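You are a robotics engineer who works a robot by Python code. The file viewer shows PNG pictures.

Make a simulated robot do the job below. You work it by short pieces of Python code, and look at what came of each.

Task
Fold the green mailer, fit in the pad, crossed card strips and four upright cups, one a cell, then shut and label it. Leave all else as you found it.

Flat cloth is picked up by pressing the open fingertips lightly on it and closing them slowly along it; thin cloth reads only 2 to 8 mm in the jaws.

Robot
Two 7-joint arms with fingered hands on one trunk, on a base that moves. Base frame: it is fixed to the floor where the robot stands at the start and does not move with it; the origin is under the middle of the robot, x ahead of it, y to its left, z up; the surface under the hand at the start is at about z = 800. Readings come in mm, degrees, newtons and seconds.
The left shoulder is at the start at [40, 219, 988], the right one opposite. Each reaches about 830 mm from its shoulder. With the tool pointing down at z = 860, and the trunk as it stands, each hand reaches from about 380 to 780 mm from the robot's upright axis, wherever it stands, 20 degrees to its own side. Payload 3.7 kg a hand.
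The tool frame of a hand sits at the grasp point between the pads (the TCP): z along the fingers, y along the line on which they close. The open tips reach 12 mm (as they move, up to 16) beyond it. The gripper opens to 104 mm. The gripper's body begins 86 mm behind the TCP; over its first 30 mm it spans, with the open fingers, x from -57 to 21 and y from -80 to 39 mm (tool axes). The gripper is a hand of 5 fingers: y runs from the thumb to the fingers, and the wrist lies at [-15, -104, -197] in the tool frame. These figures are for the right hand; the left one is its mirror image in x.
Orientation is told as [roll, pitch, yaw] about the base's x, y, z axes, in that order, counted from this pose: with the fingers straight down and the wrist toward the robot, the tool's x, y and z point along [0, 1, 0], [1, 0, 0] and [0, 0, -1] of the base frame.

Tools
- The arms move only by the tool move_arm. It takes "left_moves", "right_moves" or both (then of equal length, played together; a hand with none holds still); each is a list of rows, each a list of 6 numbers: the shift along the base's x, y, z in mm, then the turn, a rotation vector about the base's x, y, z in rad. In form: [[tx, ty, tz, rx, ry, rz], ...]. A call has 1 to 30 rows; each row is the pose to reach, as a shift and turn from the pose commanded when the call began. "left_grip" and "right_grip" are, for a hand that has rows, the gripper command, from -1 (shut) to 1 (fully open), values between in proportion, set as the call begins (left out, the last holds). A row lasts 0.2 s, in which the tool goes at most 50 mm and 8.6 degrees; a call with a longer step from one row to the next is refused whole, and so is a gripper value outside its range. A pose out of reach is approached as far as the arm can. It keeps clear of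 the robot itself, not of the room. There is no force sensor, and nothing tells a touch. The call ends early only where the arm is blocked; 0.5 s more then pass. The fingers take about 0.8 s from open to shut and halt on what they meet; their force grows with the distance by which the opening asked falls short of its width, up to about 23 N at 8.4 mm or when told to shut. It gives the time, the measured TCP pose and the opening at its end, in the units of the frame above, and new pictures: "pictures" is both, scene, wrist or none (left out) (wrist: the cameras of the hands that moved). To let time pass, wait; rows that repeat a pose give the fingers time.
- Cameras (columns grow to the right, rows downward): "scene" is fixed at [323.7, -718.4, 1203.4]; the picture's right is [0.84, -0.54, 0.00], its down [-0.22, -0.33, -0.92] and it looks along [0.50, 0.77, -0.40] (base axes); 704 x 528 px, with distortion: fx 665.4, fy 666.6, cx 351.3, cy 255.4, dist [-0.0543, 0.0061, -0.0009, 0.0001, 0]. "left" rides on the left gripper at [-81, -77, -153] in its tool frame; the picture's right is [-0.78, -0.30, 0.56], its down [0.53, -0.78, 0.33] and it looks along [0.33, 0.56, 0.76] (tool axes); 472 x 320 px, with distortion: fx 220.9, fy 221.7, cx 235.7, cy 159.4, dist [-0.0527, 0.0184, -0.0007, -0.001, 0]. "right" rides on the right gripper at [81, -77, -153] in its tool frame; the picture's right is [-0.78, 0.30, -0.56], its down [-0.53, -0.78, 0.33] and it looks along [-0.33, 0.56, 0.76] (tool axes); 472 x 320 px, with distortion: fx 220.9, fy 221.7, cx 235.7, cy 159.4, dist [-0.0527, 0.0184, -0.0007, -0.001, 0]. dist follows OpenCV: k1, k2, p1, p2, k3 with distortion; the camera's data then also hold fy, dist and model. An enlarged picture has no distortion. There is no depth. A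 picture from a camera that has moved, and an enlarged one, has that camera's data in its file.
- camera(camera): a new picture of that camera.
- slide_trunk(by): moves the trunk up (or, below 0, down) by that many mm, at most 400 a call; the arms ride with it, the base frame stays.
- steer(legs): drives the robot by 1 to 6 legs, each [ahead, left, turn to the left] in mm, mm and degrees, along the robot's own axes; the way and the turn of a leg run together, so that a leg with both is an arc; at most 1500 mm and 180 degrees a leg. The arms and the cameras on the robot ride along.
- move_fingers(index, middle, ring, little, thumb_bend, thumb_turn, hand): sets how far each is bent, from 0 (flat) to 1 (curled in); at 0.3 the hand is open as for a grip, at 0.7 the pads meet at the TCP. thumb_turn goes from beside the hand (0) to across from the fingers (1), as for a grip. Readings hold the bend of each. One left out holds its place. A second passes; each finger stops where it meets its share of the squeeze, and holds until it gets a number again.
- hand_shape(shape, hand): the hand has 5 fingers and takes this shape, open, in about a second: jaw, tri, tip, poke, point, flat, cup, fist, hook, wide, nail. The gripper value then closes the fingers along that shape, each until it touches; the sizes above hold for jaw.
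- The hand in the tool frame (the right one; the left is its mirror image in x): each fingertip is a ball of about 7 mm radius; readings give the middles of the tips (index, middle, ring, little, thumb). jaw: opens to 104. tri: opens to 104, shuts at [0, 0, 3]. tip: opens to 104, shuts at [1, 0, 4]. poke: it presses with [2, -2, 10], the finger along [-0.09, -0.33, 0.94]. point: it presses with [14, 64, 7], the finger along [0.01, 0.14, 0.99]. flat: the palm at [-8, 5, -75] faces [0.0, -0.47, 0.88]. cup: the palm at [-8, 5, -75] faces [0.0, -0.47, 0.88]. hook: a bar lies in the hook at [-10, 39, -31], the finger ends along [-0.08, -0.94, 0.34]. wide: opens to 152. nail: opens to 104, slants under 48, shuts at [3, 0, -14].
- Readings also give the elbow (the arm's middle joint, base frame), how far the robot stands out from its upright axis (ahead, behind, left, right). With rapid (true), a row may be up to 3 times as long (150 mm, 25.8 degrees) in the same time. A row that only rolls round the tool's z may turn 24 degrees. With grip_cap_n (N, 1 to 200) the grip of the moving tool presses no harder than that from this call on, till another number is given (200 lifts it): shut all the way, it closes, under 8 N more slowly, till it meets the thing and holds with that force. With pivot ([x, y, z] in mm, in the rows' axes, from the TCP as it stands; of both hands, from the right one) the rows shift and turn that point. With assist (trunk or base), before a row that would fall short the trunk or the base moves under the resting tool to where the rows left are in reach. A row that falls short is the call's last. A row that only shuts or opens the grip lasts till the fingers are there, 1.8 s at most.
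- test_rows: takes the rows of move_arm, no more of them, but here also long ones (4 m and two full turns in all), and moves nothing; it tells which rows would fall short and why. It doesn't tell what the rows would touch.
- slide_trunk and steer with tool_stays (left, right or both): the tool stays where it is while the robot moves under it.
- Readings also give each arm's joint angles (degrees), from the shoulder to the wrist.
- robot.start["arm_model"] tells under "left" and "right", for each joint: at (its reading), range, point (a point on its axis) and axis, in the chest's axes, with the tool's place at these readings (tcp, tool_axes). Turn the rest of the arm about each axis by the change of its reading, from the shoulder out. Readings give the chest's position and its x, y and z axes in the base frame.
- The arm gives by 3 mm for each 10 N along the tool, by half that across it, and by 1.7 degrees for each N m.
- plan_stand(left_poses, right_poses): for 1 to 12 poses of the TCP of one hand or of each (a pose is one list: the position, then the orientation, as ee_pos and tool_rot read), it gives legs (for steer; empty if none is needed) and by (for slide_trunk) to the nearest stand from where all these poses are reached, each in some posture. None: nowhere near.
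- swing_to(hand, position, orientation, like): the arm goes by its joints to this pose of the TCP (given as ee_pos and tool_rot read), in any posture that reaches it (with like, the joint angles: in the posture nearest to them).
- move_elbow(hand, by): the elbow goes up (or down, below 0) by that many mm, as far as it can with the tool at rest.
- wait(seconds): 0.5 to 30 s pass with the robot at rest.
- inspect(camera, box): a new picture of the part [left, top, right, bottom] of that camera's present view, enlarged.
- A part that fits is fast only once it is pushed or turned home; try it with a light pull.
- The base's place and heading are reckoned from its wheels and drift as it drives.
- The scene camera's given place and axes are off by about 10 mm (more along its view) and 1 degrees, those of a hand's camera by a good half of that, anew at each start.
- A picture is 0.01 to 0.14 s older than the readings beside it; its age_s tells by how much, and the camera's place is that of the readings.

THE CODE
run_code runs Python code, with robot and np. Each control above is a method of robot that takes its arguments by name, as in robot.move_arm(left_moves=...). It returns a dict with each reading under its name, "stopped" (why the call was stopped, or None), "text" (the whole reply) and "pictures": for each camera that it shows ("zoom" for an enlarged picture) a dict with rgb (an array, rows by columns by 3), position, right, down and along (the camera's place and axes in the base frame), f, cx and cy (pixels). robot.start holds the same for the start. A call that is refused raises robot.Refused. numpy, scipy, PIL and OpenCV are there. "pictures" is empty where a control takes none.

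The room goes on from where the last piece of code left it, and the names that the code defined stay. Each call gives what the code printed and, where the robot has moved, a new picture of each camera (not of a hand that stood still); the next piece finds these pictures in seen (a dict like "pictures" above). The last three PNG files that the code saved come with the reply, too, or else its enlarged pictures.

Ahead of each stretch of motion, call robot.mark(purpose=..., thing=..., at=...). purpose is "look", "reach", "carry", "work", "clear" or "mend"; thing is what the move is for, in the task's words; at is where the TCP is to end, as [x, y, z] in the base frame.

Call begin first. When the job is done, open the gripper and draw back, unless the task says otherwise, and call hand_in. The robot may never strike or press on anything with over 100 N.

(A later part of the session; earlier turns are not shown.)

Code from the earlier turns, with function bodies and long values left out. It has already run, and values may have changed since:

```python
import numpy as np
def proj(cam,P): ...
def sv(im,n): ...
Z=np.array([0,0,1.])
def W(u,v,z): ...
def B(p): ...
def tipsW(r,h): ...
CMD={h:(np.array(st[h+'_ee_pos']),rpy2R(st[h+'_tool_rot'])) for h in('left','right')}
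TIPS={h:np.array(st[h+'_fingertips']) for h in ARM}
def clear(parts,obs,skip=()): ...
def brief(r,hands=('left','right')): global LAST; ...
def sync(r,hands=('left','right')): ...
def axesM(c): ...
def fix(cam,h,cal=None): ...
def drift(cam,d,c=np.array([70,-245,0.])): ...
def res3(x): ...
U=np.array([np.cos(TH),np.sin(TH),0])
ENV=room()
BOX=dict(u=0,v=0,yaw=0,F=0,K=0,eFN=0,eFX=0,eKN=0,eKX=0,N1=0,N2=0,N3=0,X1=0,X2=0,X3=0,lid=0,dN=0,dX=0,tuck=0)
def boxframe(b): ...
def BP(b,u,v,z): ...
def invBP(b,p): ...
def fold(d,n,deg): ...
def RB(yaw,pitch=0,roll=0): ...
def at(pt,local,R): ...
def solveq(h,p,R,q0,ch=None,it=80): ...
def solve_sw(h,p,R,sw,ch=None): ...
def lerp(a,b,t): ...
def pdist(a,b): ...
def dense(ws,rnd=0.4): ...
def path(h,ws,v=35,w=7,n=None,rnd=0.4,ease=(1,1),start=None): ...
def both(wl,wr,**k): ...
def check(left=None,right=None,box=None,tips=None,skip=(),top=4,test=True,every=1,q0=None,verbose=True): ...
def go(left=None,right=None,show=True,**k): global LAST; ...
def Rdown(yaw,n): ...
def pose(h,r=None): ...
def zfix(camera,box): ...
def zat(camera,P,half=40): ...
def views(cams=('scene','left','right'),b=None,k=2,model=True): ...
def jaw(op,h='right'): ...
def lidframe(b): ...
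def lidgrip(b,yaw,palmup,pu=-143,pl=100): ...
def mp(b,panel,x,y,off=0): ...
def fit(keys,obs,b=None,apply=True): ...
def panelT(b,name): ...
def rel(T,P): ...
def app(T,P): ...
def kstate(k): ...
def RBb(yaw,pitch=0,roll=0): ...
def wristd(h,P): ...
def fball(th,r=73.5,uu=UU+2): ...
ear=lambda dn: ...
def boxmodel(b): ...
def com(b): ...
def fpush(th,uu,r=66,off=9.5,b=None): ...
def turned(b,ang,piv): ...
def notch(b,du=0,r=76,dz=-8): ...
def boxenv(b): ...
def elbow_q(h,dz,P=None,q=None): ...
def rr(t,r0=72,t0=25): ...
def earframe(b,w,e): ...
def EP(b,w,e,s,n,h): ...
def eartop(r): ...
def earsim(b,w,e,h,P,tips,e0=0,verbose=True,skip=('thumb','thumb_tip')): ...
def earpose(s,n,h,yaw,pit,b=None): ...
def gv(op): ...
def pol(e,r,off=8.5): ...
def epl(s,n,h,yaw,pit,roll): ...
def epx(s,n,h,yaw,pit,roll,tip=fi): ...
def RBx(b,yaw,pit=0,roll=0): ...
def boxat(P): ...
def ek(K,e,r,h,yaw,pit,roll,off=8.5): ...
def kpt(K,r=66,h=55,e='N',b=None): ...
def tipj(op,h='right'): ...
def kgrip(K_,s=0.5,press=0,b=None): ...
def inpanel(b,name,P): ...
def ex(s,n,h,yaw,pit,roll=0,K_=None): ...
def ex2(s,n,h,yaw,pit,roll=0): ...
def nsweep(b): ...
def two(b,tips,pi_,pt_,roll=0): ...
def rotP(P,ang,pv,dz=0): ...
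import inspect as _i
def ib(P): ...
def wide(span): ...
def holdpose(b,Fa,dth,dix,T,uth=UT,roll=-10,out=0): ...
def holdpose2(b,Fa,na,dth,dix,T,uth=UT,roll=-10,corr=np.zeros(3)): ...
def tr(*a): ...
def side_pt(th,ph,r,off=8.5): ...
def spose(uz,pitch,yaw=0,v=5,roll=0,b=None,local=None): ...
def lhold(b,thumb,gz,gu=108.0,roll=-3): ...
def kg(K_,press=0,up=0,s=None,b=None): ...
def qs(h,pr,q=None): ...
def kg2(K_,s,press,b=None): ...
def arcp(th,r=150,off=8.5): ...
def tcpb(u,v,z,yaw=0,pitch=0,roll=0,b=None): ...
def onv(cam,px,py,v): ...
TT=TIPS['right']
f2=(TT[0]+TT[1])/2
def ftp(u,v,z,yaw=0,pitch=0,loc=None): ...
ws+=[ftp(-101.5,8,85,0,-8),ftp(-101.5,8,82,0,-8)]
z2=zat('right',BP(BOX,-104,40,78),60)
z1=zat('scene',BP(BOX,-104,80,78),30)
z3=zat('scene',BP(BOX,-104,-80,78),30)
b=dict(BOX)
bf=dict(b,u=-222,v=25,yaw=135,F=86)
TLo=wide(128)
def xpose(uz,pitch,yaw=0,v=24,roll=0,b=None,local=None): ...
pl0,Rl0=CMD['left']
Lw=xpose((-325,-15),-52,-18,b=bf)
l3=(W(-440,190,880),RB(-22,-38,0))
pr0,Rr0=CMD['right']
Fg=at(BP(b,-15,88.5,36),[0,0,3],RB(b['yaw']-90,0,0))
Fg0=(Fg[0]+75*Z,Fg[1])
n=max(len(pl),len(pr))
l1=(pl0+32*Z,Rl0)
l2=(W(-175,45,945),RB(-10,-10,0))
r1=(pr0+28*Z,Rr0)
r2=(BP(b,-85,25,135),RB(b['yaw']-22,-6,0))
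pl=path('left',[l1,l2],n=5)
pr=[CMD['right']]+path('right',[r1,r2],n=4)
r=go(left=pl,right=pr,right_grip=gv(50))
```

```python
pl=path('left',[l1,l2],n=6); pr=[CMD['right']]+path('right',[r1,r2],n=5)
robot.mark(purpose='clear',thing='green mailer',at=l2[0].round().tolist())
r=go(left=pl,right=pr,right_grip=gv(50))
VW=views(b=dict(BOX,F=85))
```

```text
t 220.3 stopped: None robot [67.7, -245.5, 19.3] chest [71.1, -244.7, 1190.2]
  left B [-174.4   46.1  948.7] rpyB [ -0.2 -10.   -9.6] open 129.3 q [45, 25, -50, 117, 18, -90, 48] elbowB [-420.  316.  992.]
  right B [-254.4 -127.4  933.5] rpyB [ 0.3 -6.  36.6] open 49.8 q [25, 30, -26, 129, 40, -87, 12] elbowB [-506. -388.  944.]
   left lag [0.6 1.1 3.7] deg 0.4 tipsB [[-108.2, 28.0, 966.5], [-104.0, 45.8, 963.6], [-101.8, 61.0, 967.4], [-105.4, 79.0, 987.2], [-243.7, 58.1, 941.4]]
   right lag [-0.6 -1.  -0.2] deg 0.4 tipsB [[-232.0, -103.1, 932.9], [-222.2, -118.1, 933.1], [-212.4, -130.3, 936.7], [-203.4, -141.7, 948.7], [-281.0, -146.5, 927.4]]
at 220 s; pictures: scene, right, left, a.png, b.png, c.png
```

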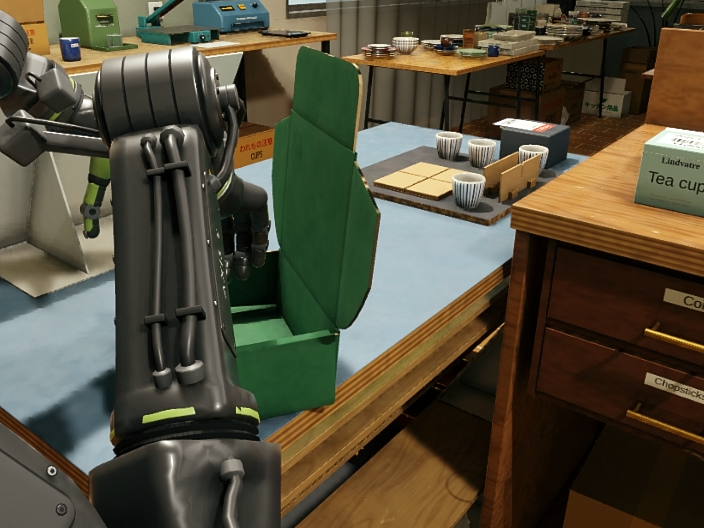

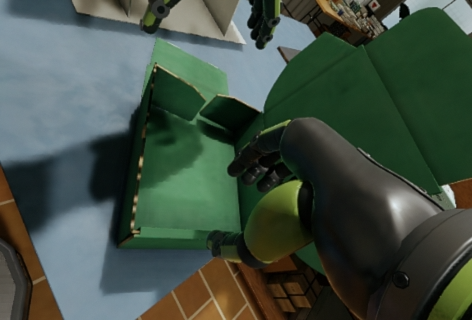

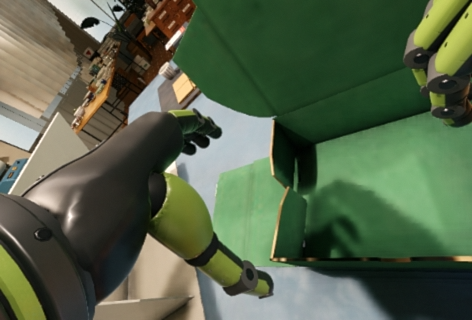

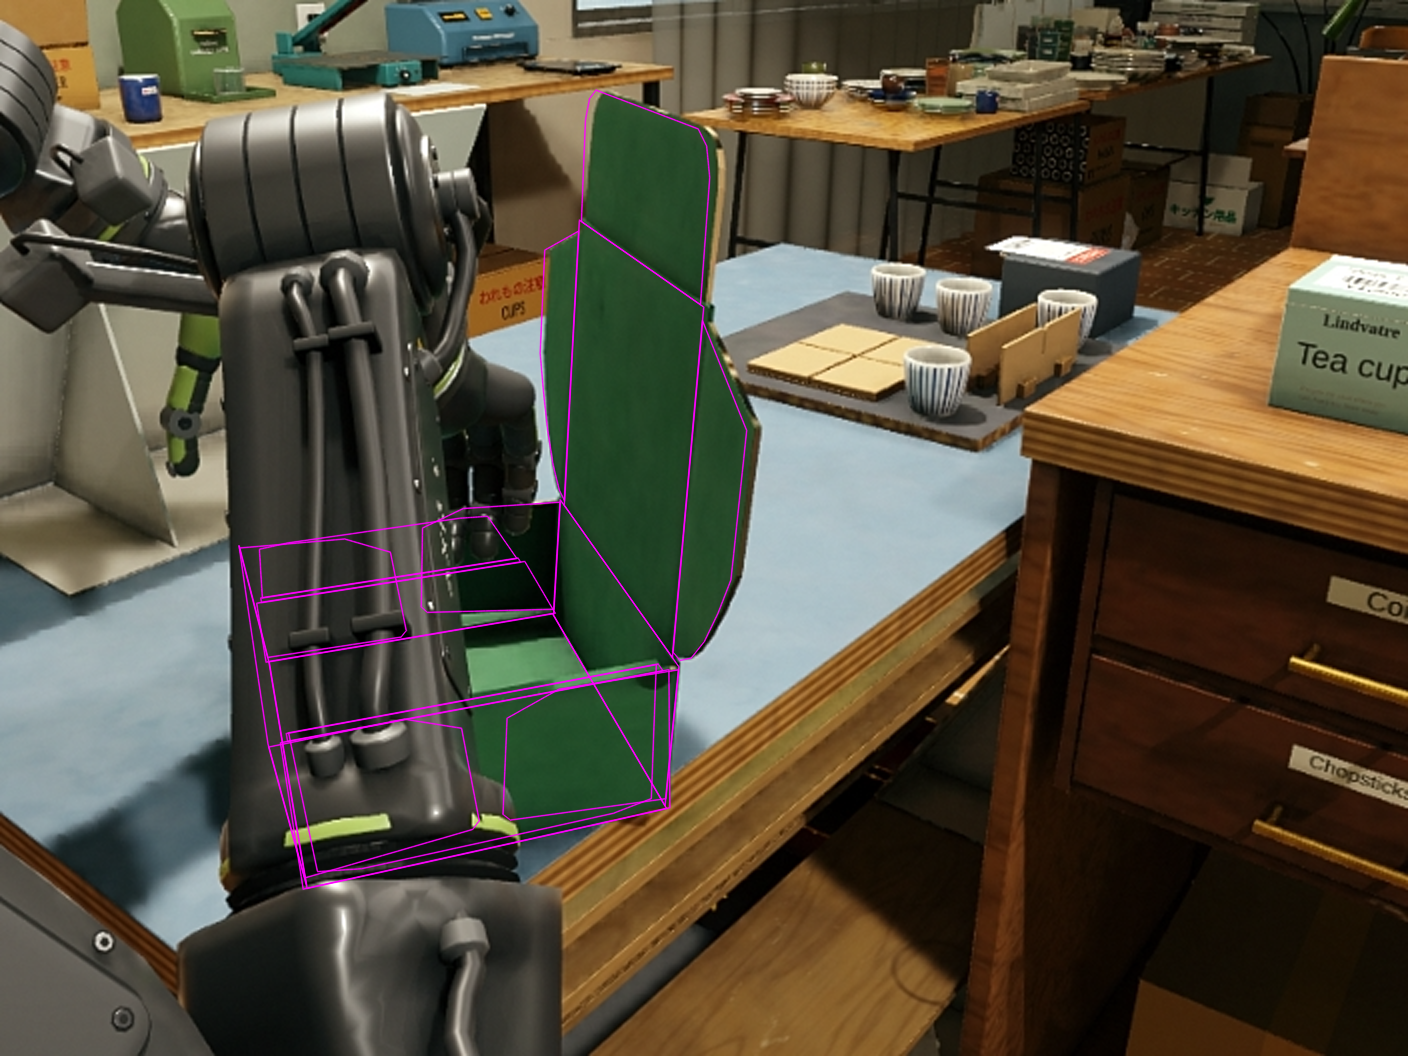

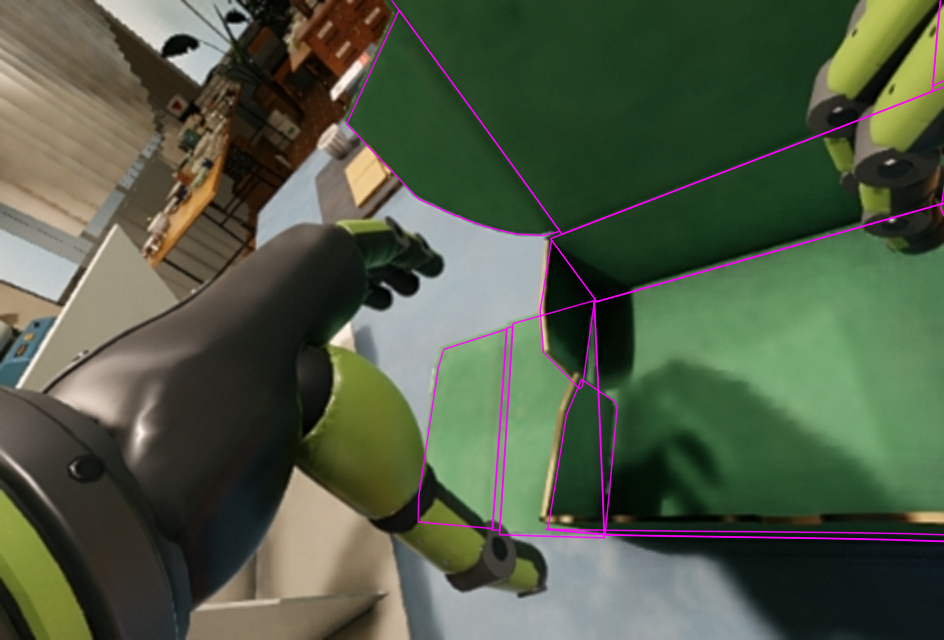

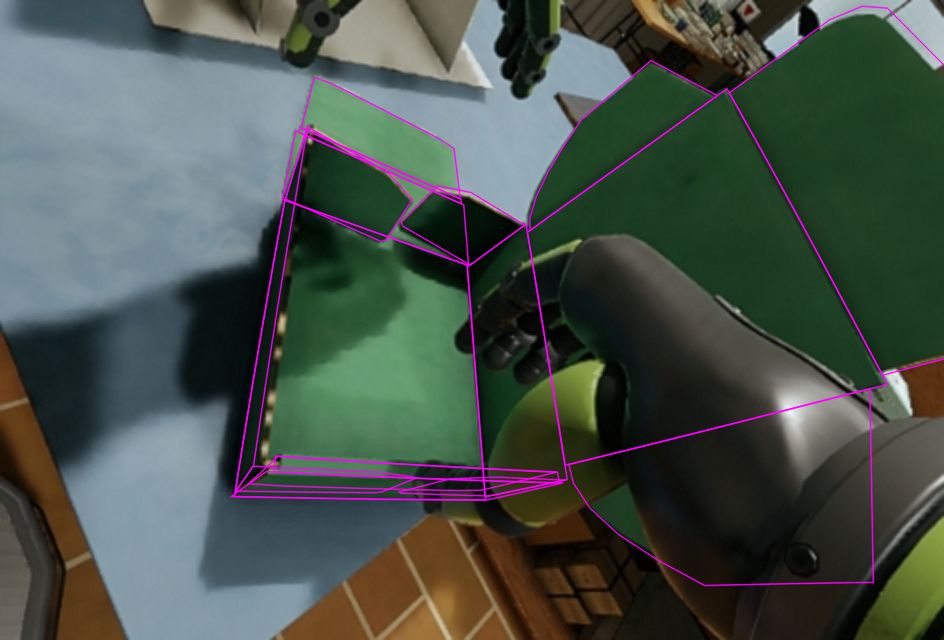

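```python
BOX.update(F=88,K=83.5,eKX=84,eFX=99)
robot.mark(purpose='reach',thing='green mailer, far side wall',at=(CMD['left'][0]-140*U).round().tolist())
r=robot.steer(legs=[[-140,0,0]]); brief(r); sync(r); print([l for l in r['text'].split('\n') if 'left_' not in l and 'right_' not in l])
VW=views()
```

```text
t 222.2 stopped: None robot [-61.1, -289.0, 19.8] chest [-57.4, -289.5, 1190.6]
  left B [-310.7   49.   949.7] rpyB [-0.1 -9.8 -9.4] open 129.3 q [45, 25, -50, 117, 18, -90, 48] elbowB [-558.  320.  989.]
  right B [-388.3 -127.6  934.5] rpyB [ 0.3 -6.  36.8] open 49.7 q [25, 30, -26, 128, 40, -87, 12] elbowB [-640. -387.  945.]
['clock: 222.2', 'trunk travel left (down, up): [-428.0, 44.0]', 'robot x, y, heading: [-61.1, -289.0, 19.8]', 'stands out: [586.0, 324.0, 413.0, 443.0]', 'chest position: [-57.4, -289.5, 1190.6]', 'chest axes: [[0.9432, 0.3321, -0.0015], [-0.3321, 0.9432, 0.0003], [0.0016, 0.0002, 1.0]]']
at 222 s; pictures: scene, right, left, a.png, b.png, c.png
```

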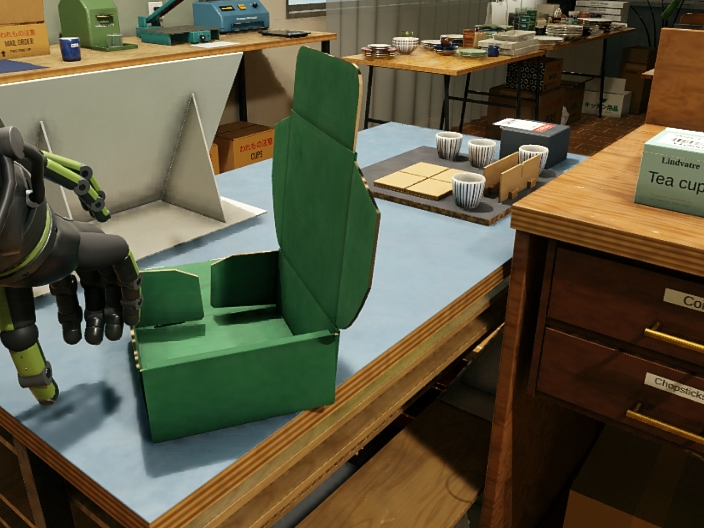

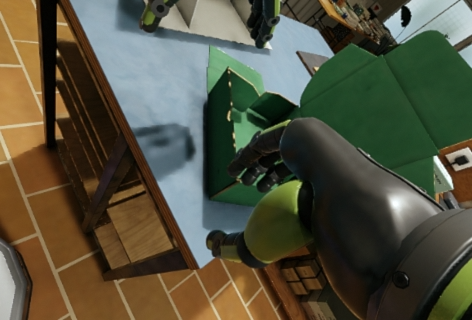

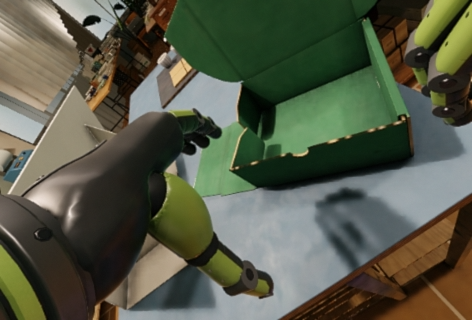

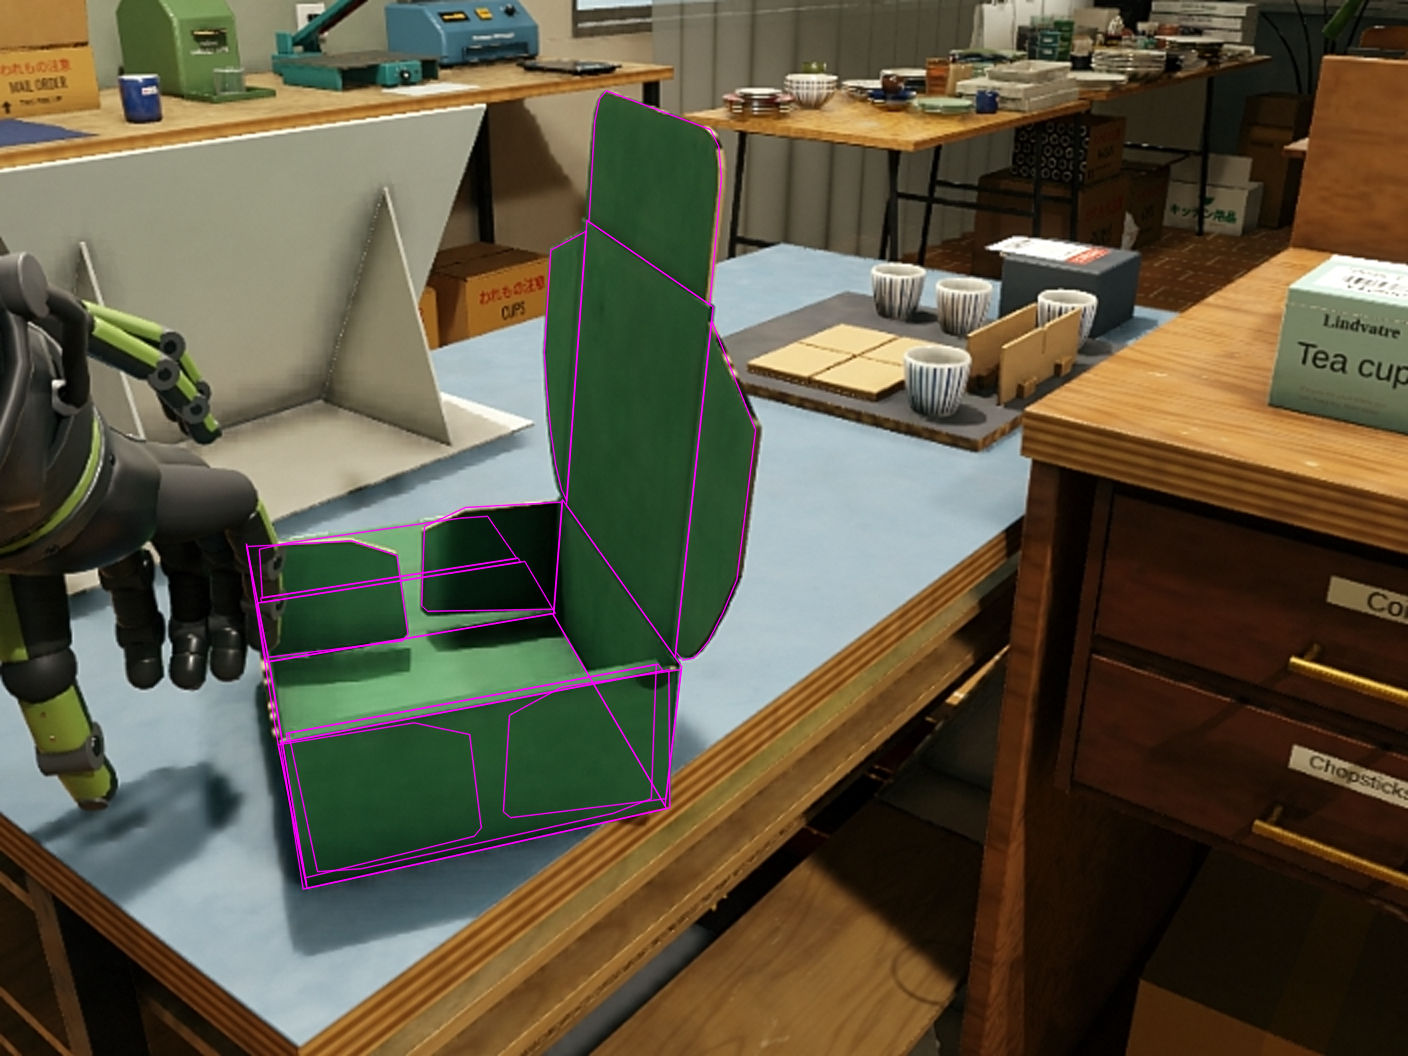

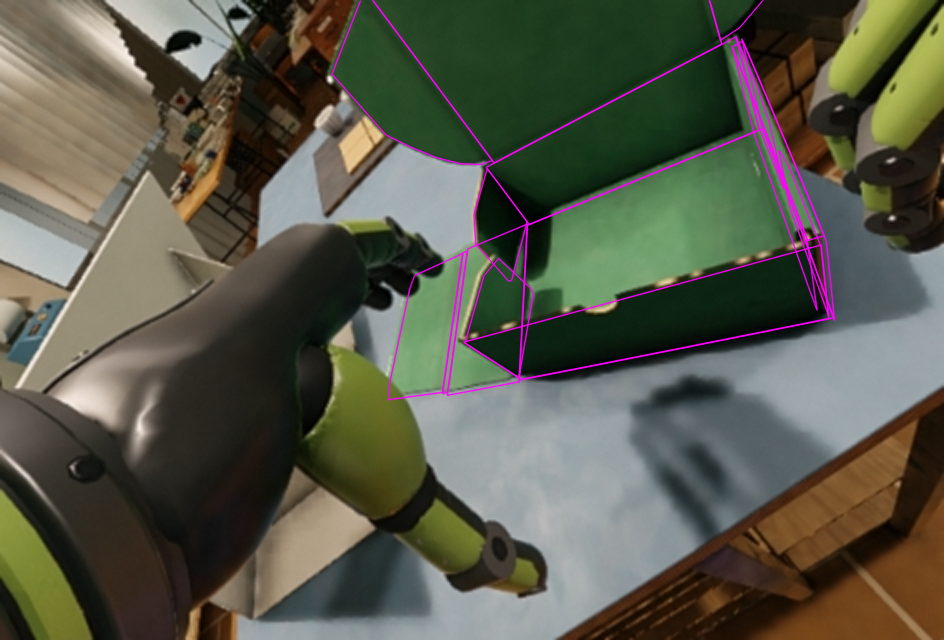

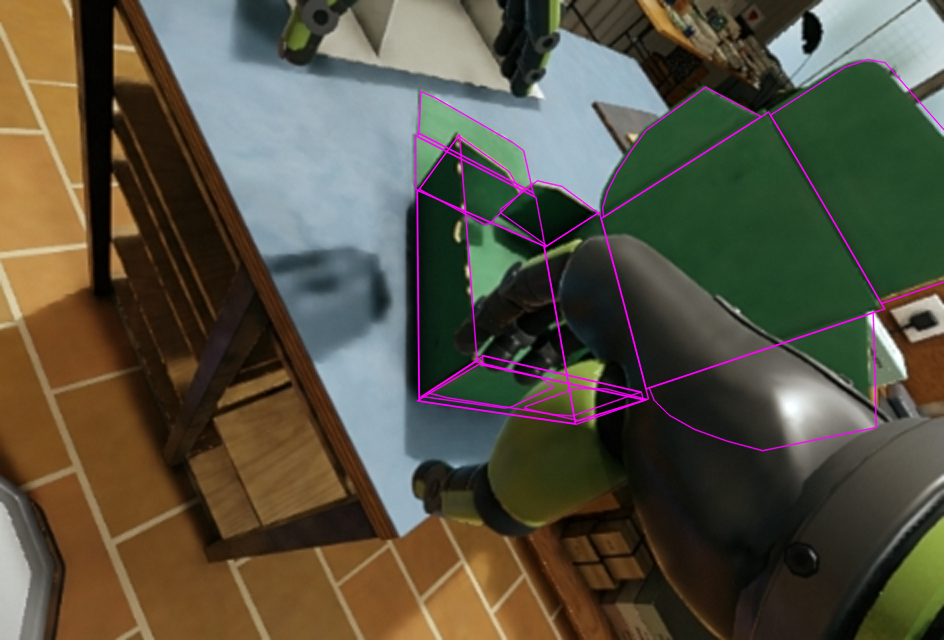

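```python
z3=zat('left',BP(BOX,-100,-46,5),30); sv(z3['rgb'],'a.png')
z4=zat('left',BP(BOX,-100,0,25),90); sv(z4['rgb'],'b.png')
for z_ in (0,3,4.4,6):
    print(z_,proj(z3,BP(BOX,-99.3,-46-12,z_)).round(),proj(z3,BP(BOX,-99.3,-46+12,z_)).round())
print(ib(z3['position']))
```

```text
0 [223. 145.] [245. 208.]
3 [221. 137.] [243. 200.]
4.4 [220. 133.] [243. 196.]
6 [219. 129.] [242. 192.]
[-80.5 234.8 288.7]
at 222 s; pictures: a.png, b.png
```

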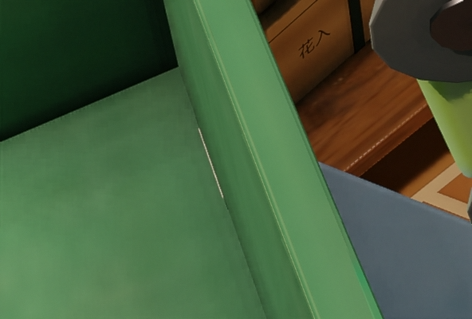

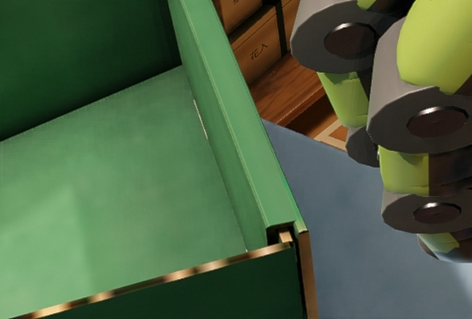

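```python
b=dict(BOX); bf=dict(b,u=-222,v=25,yaw=135)
Lw=xpose((-325,-15),-52,-18,b=bf)
l3=(W(-470,190,885),RB(-20,-34,0))
pl=path('left',[l3,Lw],v=42,w=7)
Fg=at(BP(b,-15,87.5,36),[0,0,3],RB(b['yaw']-90,-4,0)); Fg0=(Fg[0]+80*Z,Fg[1])
pr=path('right',[Fg0,Fg],v=42,w=7.8)
print(len(pl),len(pr))
n=max(len(pl),len(pr)); pl=path('left',[l3,Lw],n=n)
check(left=pl,right=pr,box=b,top=6)
qs('left',pl[::2]); qs('right',pr[::3])
g=rel(panelT(b,'base'),Fg)
BS=[dict(b,u=u_,v=v_,yaw=y_) for u_,v_,y_ in ((-190,-68,65),(-194,-69,75),(-199,-68,86),(-205,-64,97),(-212,-54,108),(-218,-38,118),(-221,-15,127),(-222,10,133),(-222,25,135))]
for bb in BS:
    M_=boxmodel(bb); d=[]
    for pn in ('X1','X3','K','dX'):
        o_,a_,c_,poly,_=M_[pn]; poly=np.array(poly,float); pts=np.vstack([np.linspace(poly[i],poly[(i+1)%len(poly)],12) for i in range(len(poly))]); P=o_+pts[:,:1]*a_+pts[:,1:]*c_
        S_=np.c_[P,np.zeros(len(P))]; d.append(min(clear({pn:S_},{k:ENV[k] for k in ('standfoot','stand','gusN')})))
    P=app(panelT(bb,'base'),g); print(bb['yaw'],min(d),B(P[0]).round(),wristd('right',P).round())
```

```text
11 12
12 rows; closest: [(22.7, 'r:middle_tip', 'F', 11), (22.7, 'r:thumb_tip', 'F', 9), (23.4, 'r:little', 'F', 11), (23.6, 'r:ring_tip', 'F', 11), (23.7, 'r:index_tip', 'F', 11), (24.9, 'r:little_tip', 'F', 11)]
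  arm: [(62.8, 'l:cam', 'r:cam', 1), (105.9, 'l:cam', 'r:palm', 0), (133.1, 'l:cam', 'r:wrist', 1)]
   left q [-18, 60, -49, 90, -129, -55, 170] elbow [-813.  468. 1023.]
   right q [36, -7, -43, 79, -20, -98, 69] elbow [-576. -187.  947.]
   ['every row is in reach']
[42, 29, -49, 121, 17, -88, 48] [ 37.5 182.5 145.7] 336.0 0
[26, 44, -47, 135, 9, -73, 52] [ 49.3 250.6 124.7] 271.0 0
[4, 62, -42, 141, -10, -51, 65] [ 61.5 318.1 102.2] 241.0 0
[-31, 67, -22, 135, -54, -30, 98] [ 76.8 376.2  63.2] 274.0 0
[-41, 15, 15, 116, -67, 30, 83] [ 95.2 410.7   3. ] 358.0 0
[-33, 8, 23, 95, -54, 53, 63] [111.6 434.7 -53.1] 442.0 0
[26, 28, -27, 128, 36, -88, 15] [-148.9  136.1  134.9] 306.0 0
[31, 16, -36, 120, 13, -97, 33] [-103.   119.5  129.4] 339.0 0
[36, 4, -41, 106, -6, -104, 48] [-57.1 102.9 123.3] 401.0 0
[39, -7, -42, 83, -19, -104, 66] [-15.   87.7  82.8] 483.0 0
65 (16.8, 'X3', 'standfoot') [-276.  -45.  838.] 476.0
75 (15.0, 'X3', 'standfoot') [-283.  -61.  838.] 450.0
86 (19.2, 'X3', 'standfoot') [-288.  -77.  838.] 430.0
97 (12.6, 'X3', 'standfoot') [-290.  -90.  838.] 420.0
108 (-1.5, 'X3', 'standfoot') [-291.  -95.  838.] 419.0
118 (27.1, 'X3', 'standfoot') [-288.  -92.  838.] 428.0
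127 (48.2, 'X1', 'standfoot') [-282.  -80.  838.] 444.0
133 (49.9, 'X1', 'standfoot') [-276.  -61.  838.] 460.0
135 (44.9, 'X1', 'standfoot') [-273.  -48.  838.] 467.0
at 222 s; pictures: scene
```

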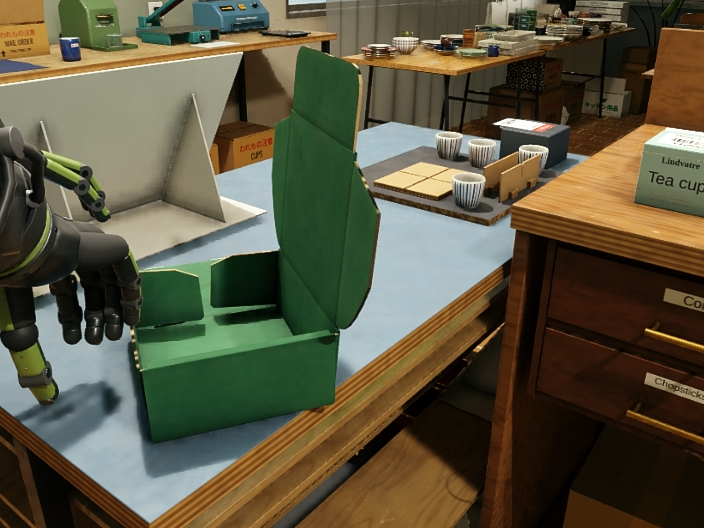

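```python
BS=[dict(b,u=u_,v=v_,yaw=y_) for u_,v_,y_ in ((-189,-73,63),(-193,-80,75),(-199,-81,86),(-206,-82,97),(-213,-80,108),(-218,-64,118),(-221,-32,127),(-222,3,133),(-222,25,135))]
def standgap(bb):
    M_=boxmodel(bb); d=[]
    for pn in ('X1','X3','K','dX'):
        o_,a_,c_,poly,_=M_[pn]; poly=np.array(poly,float); pts=np.vstack([np.linspace(poly[i],poly[(i+1)%len(poly)],12) for i in range(len(poly))]); P=o_+pts[:,:1]*a_+pts[:,1:]*c_
        d.append(min(clear({pn:np.c_[P,np.zeros(len(P))]},{k:ENV[k] for k in ('standfoot','stand','gusN')})))
    return min(d)
print([standgap(bb)[0] for bb in BS])
l3=(W(-415,165,852),RB(-18,-24,0))
pl=path('left',[l3,Lw],n=12)
check(left=pl,right=pr,box=b,top=6)
qs('left',pl)
```

```text
[23.4, 26.0, 32.0, 30.6, 25.9, 40.3, 61.0, 54.6, 44.9]
12 rows; closest: [(22.7, 'r:middle_tip', 'F', 11), (22.7, 'r:thumb_tip', 'F', 9), (23.4, 'r:little', 'F', 11), (23.6, 'r:ring_tip', 'F', 11), (23.7, 'r:index_tip', 'F', 11), (24.9, 'r:little_tip', 'F', 11)]
  arm: [(58.4, 'l:cam', 'r:cam', 1), (101.8, 'l:cam', 'r:palm', 0), (140.1, 'l:wrist', 'r:cam', 2)]
   left q [-32, 9, 22, 90, -51, 55, 59] elbow [-921.  261.  916.]
   right q [36, -7, -43, 79, -20, -98, 69] elbow [-576. -187.  947.]
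   ['every row is in reach']
[42, 28, -49, 120, 18, -88, 48] [ 38.6 179.3 142. ] 341.0 0
[36, 35, -49, 125, 15, -81, 49] [ 46.7 206.8 124.1] 317.0 0
[29, 42, -48, 129, 12, -73, 50] [ 54.7 234.3 106.1] 299.0 0
[21, 49, -47, 132, 7, -64, 53] [ 62.8 261.8  88.1] 286.0 0
[12, 55, -45, 133, -1, -53, 57] [ 70.7 288.8  69.3] 282.0 0
[1, 60, -41, 132, -13, -42, 65] [ 78.4 315.   49.4] 287.0 0
[-13, 61, -33, 128, -30, -30, 77] [ 85.9 340.4  28.4] 304.0 0
[-30, 52, -17, 122, -53, -14, 90] [ 93.1 365.    6.2] 332.0 0
[-37, 22, 8, 113, -70, 21, 88] [100.1 389.  -16.6] 369.0 0
[-35, 12, 17, 103, -59, 40, 71] [107.1 413.  -39.3] 410.0 0
[-33, 10, 21, 95, -53, 51, 63] [112.4 431.1 -56.4] 444.0 0
[-32, 9, 22, 90, -51, 55, 59] [114.9 439.5 -64.3] 460.0 0
at 222 s; pictures: scene
```

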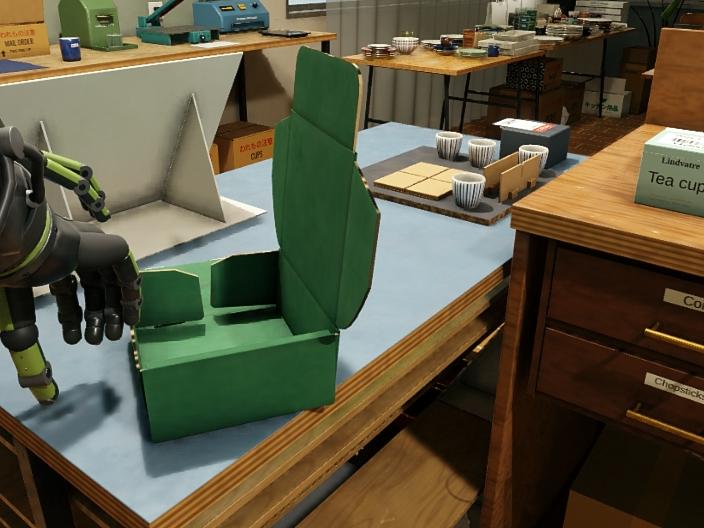

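```python
robot.mark(purpose='reach',thing='green mailer, front wall',at=Fg[0].round().tolist())
r=go(left=pl,right=pr)
print([ib(t).tolist() for t in tipsW(r,'right')])
VW=views(['scene','right'])
z3=zat('right',BP(BOX,-100,0,10),75); sv(z3['rgb'],'c.png')
```

```text
t 226.0 stopped: None robot [-61.0, -288.9, 19.8] chest [-59.3, -288.7, 1191.6]
  left B [-501.8  262.   734.7] rpyB [ -0.1 -52.2 -26.9] open 129.2 q [-33, 13, 19, 90, -45, 52, 56] elbowB [-925.  278.  927.]
  right B [-267.1  -32.8  838.7] rpyB [ -0.2  -3.9 -31.7] open 49.7 q [43, -1, -54, 79, -7, -100, 78] elbowB [-548. -216.  974.]
   left lag [-0.   0.8  0.3] deg 0.2 tipsB [[-469.5, 239.9, 792.8], [-459.6, 253.5, 792.4], [-455.3, 268.4, 794.9], [-463.7, 291.9, 805.2], [-543.8, 283.6, 682.0]]
   right lag [3.3 1.1 1. ] deg 0.2 tipsB [[-236.3, -44.6, 836.9], [-246.6, -59.3, 837.3], [-254.2, -72.9, 841.0], [-261.0, -85.7, 853.0], [-294.9, -15.1, 833.8]]
[[-6.1, 53.1, 38.2], [-24.0, 54.1, 38.6], [-39.6, 53.4, 42.3], [-54.1, 52.5, 54.3], [-11.7, 118.4, 35.1]]
at 226 s; pictures: scene, right, left, a.png, b.png, c.png
```

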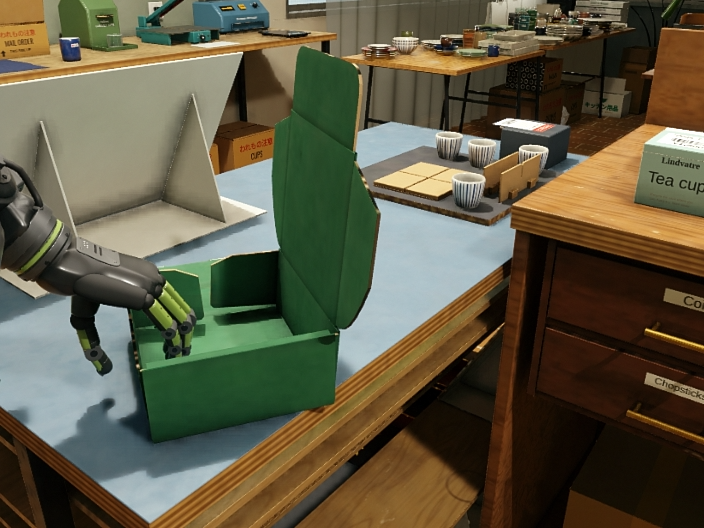

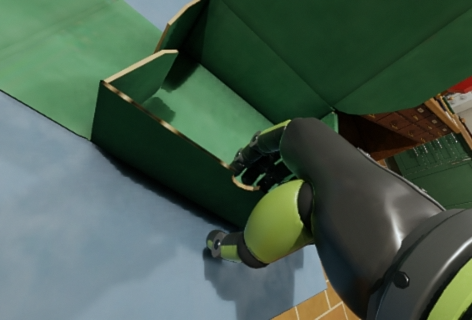

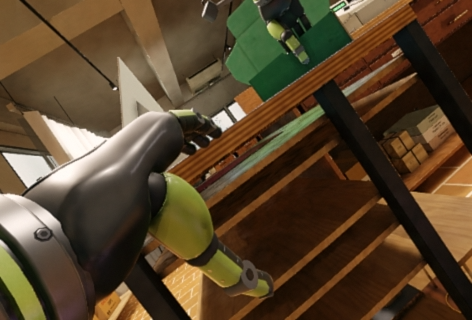

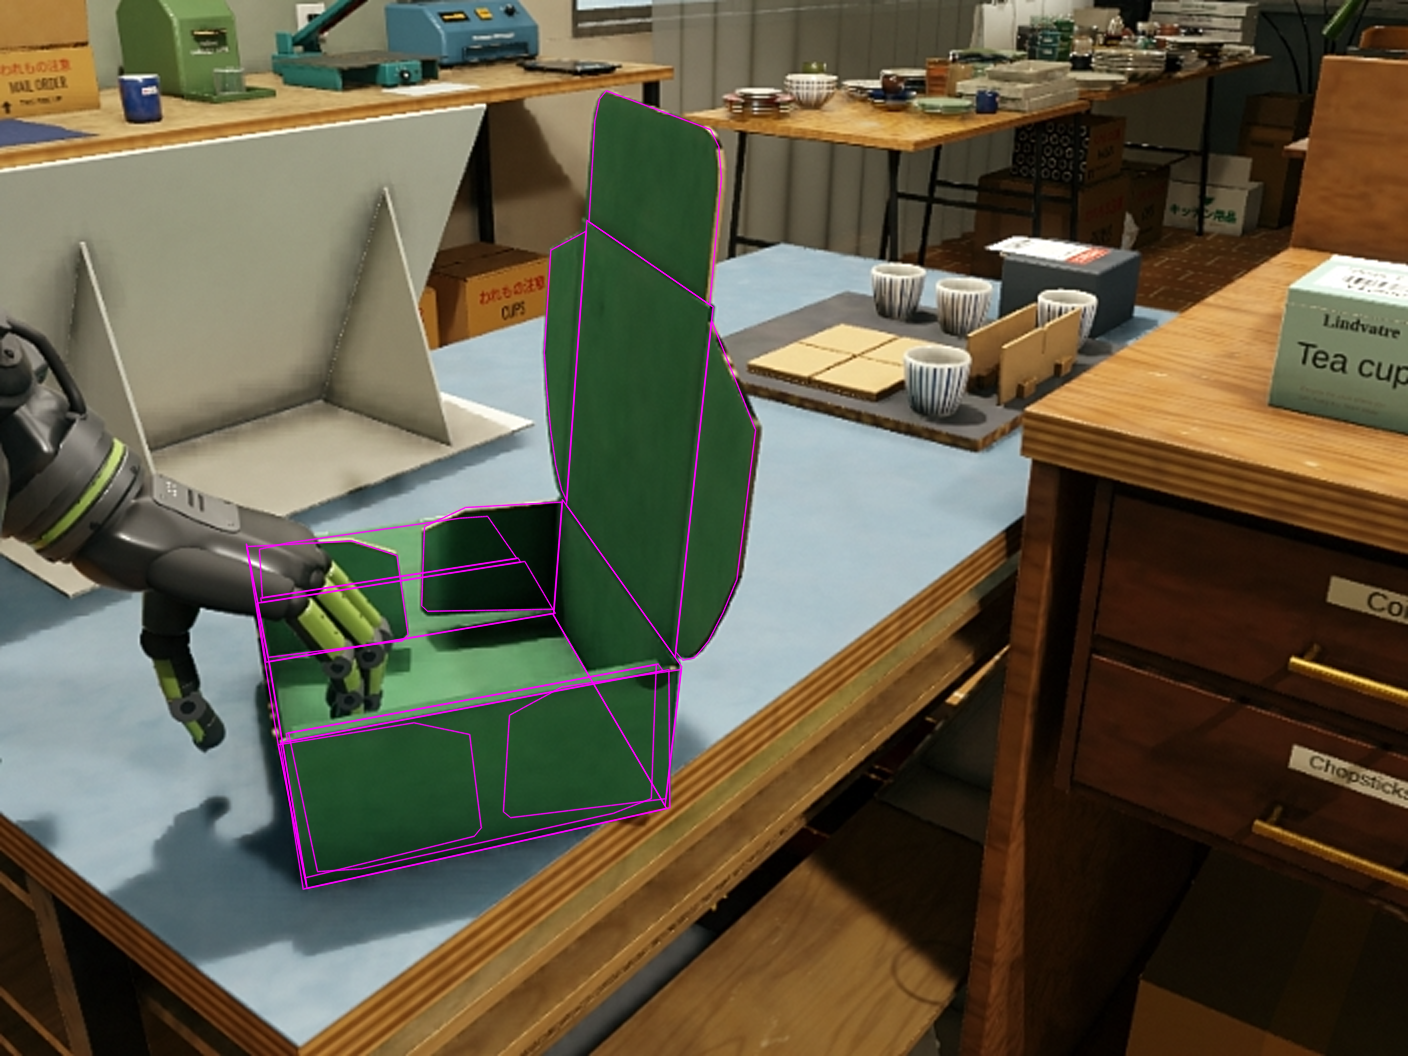

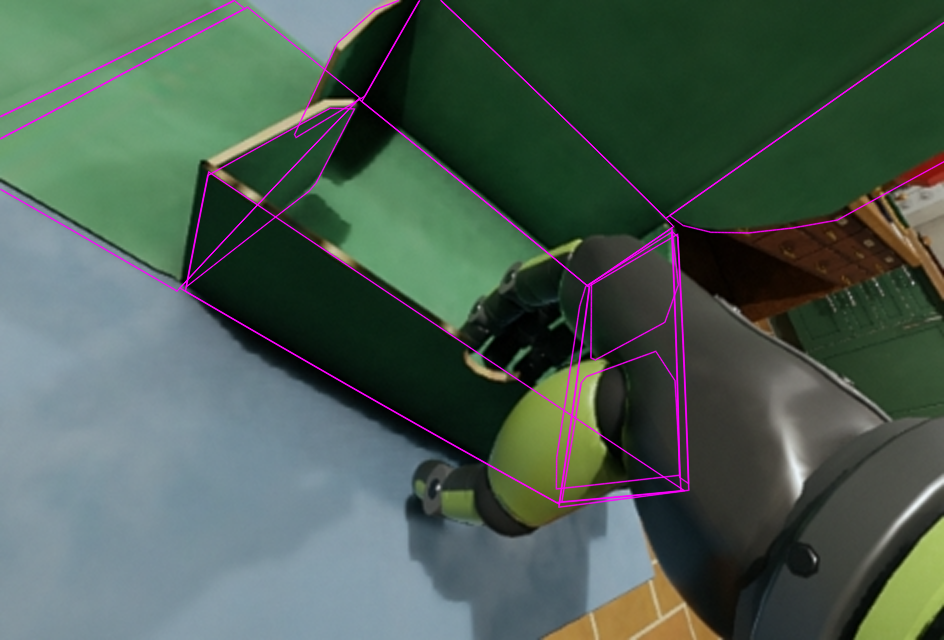

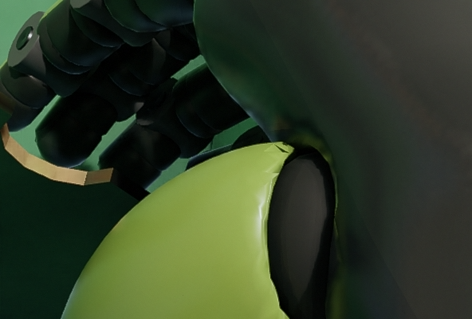

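```python
robot.mark(purpose='reach',thing='green mailer, front wall',at=Fg[0].round().tolist())
r=go(right=[CMD['right']]*7,right_grip=-1); print(r['right_fingertips'],r['right_bend'])
```

```text
t 228.9 stopped: None robot [-61.0, -288.9, 19.8] chest [-59.3, -288.7, 1191.6]
  right B [-266.9  -33.1  838.7] rpyB [ -0.1  -3.9 -31.5] open 0.0 q [43, -1, -54, 79, -7, -100, 78] elbowB [-548. -218.  970.]
   right lag [3.5 0.9 1. ] deg 0.2 tipsB [[-260.4, -30.1, 835.0], [-269.4, -45.1, 836.4], [-279.7, -58.1, 838.9], [-287.8, -70.0, 850.8], [-274.0, -29.1, 835.3]]
[[6.0, 3.7, 4.0], [-11.5, 4.0, 2.6], [-28.0, 2.2, 0.0], [-42.4, 2.3, -11.9], [-0.3, -8.3, 2.8]] [0.7, 0.71, 0.71, 0.72, 0.7, 1.0]
at 229 s; pictures: scene, right
```

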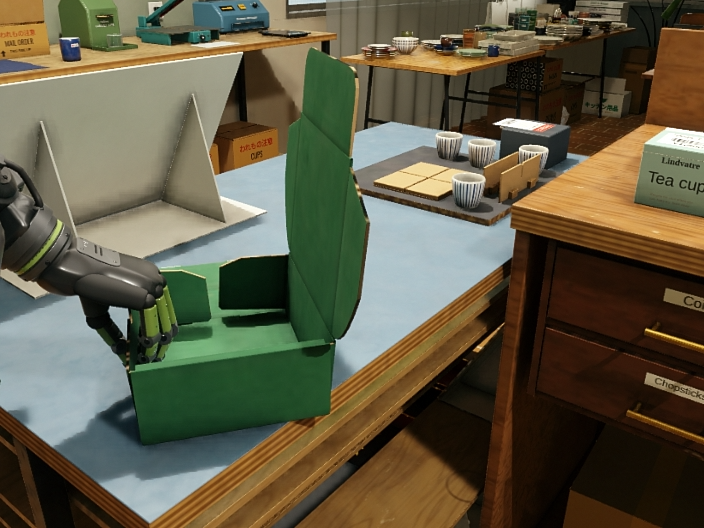

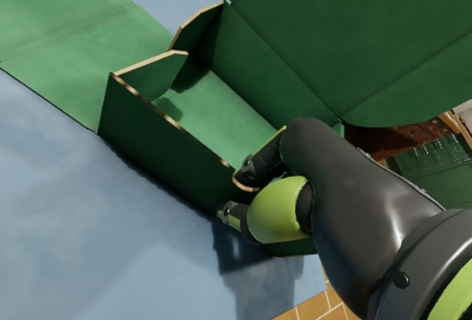

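```python
VW=views(['scene','right'],b=dict(BOX,yaw=53.5))
```

```text
at 229 s; pictures: a.png, b.png
```

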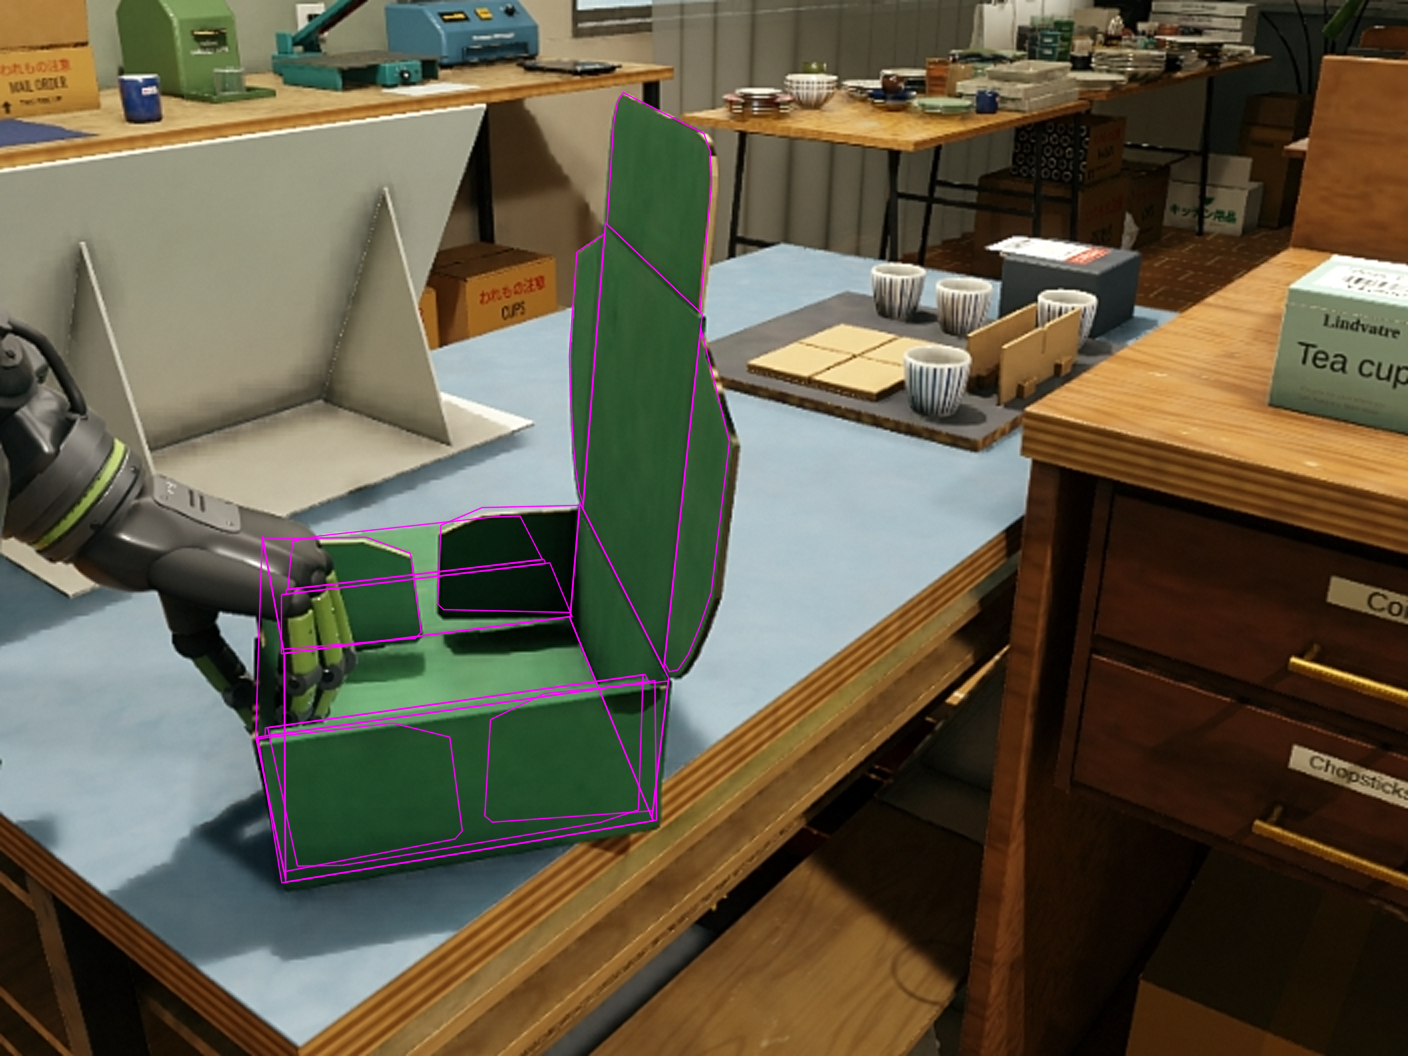

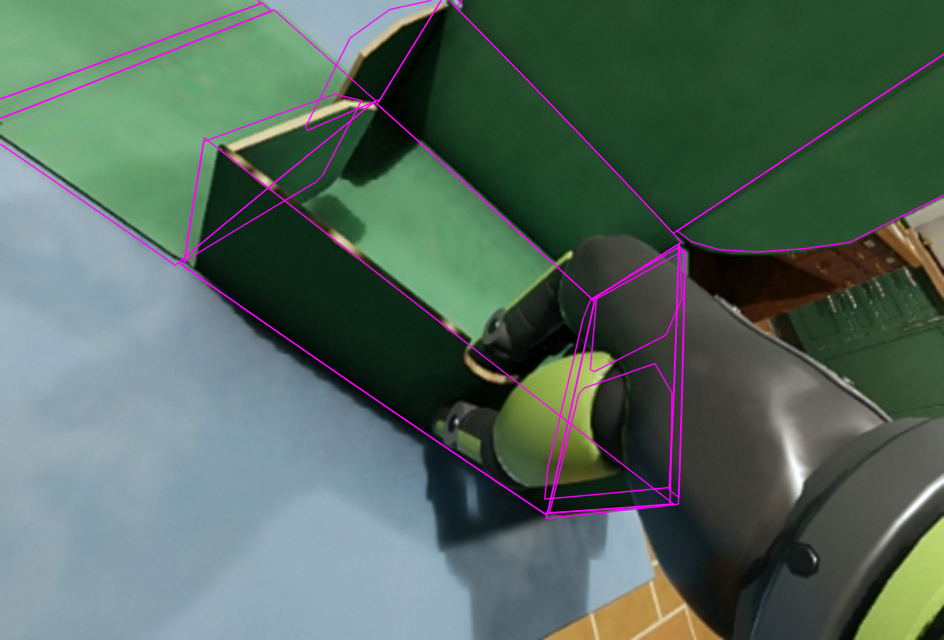

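```python
S,Rr=VW['scene'],VW['right']
obs=[(S,2,(286,891),('N1',-1,88,-1.5)),(S,2,(659,828),('N1',-1,-88,-1.5)),(S,2,(254,740),('N1',79,88,-1.5)),(S,2,(439,530),('eKX',81.7,60.3,0)),(S,2,(410,556),('eFX',81.7,60.3,0)),(S,2,(579,510),('K',105,78,0)),(S,2,(703,317),('lid',-96,170,0)),
(Rr,2,(221,147),('F',105,78,0)),(Rr,2,(360,54),('eKX',81.7,60.3,0)),(Rr,2,(376,104),('eFX',81.7,60.3,0))]
b=fit(['u','v','yaw','F','K','eKX','eFX'],obs,dict(BOX,yaw=53.5))
g=rel(panelT(b,'base'),CMD['right'])
BS=[dict(b,u=u_,v=v_,yaw=y_) for u_,v_,y_ in ((-191,-75,62),(-194,-81,75),(-199,-82,86),(-206,-83,98))]
print([standgap(bb)[0] for bb in BS])
pr=path('right',[app(panelT(bb,'base'),g) for bb in BS],v=30,w=5.5)
check(right=pr,top=3)
robot.mark(purpose='carry',thing='green mailer',at=pr[-1][0].round().tolist())
r=go(right=pr); print(r['right_fingertips'])
VW=views(['scene','right'],b=BS[-1])
```

```text
{'u': -190.4, 'v': -71.2, 'yaw': 53.5, 'F': 87.5, 'K': 84.0, 'eKX': 85.8, 'eFX': 99.5} res mm [1.7 0.6 2.3 1.3 0.2 2.8 1.  1.1 1.4 2.6]
[26.3, 27.0, 32.9, 31.2]
10 rows; closest: [(28.1, 'r:thumb_tip', 'table', 0), (28.3, 'r:index_tip', 'table', 0), (29.7, 'r:middle_tip', 'table', 0)]
  arm: [(135.3, 'r:wrist', 'table', 0), (269.9, 'l:index_tip', 'r:cam', 0), (270.2, 'l:index', 'r:cam', 0)]
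   right q [39, 29, -53, 102, 21, -71, 42] elbow [-586. -376.  978.]
   ['every row is in reach']
t 232.0 stopped: None robot [-61.0, -288.9, 19.8] chest [-58.4, -291.1, 1190.0]
  right B [-288.7 -112.2  837.8] rpyB [ 0.  -4.2 12.7] open 0.0 q [39, 29, -53, 102, 21, -72, 42] elbowB [-584. -376.  975.]
   right lag [0.5 0.4 0.1] deg 0.3 tipsB [[-284.8, -105.5, 833.2], [-282.6, -121.2, 835.6], [-281.5, -139.1, 838.3], [-279.8, -153.4, 850.9], [-295.3, -112.3, 832.9]]
[[5.7, 4.9, 5.0], [-10.1, 3.8, 2.5], [-27.8, 1.1, -0.4], [-42.2, 0.6, -13.1], [1.3, -6.9, 4.4]]
at 232 s; pictures: scene, right, a.png, b.png
```

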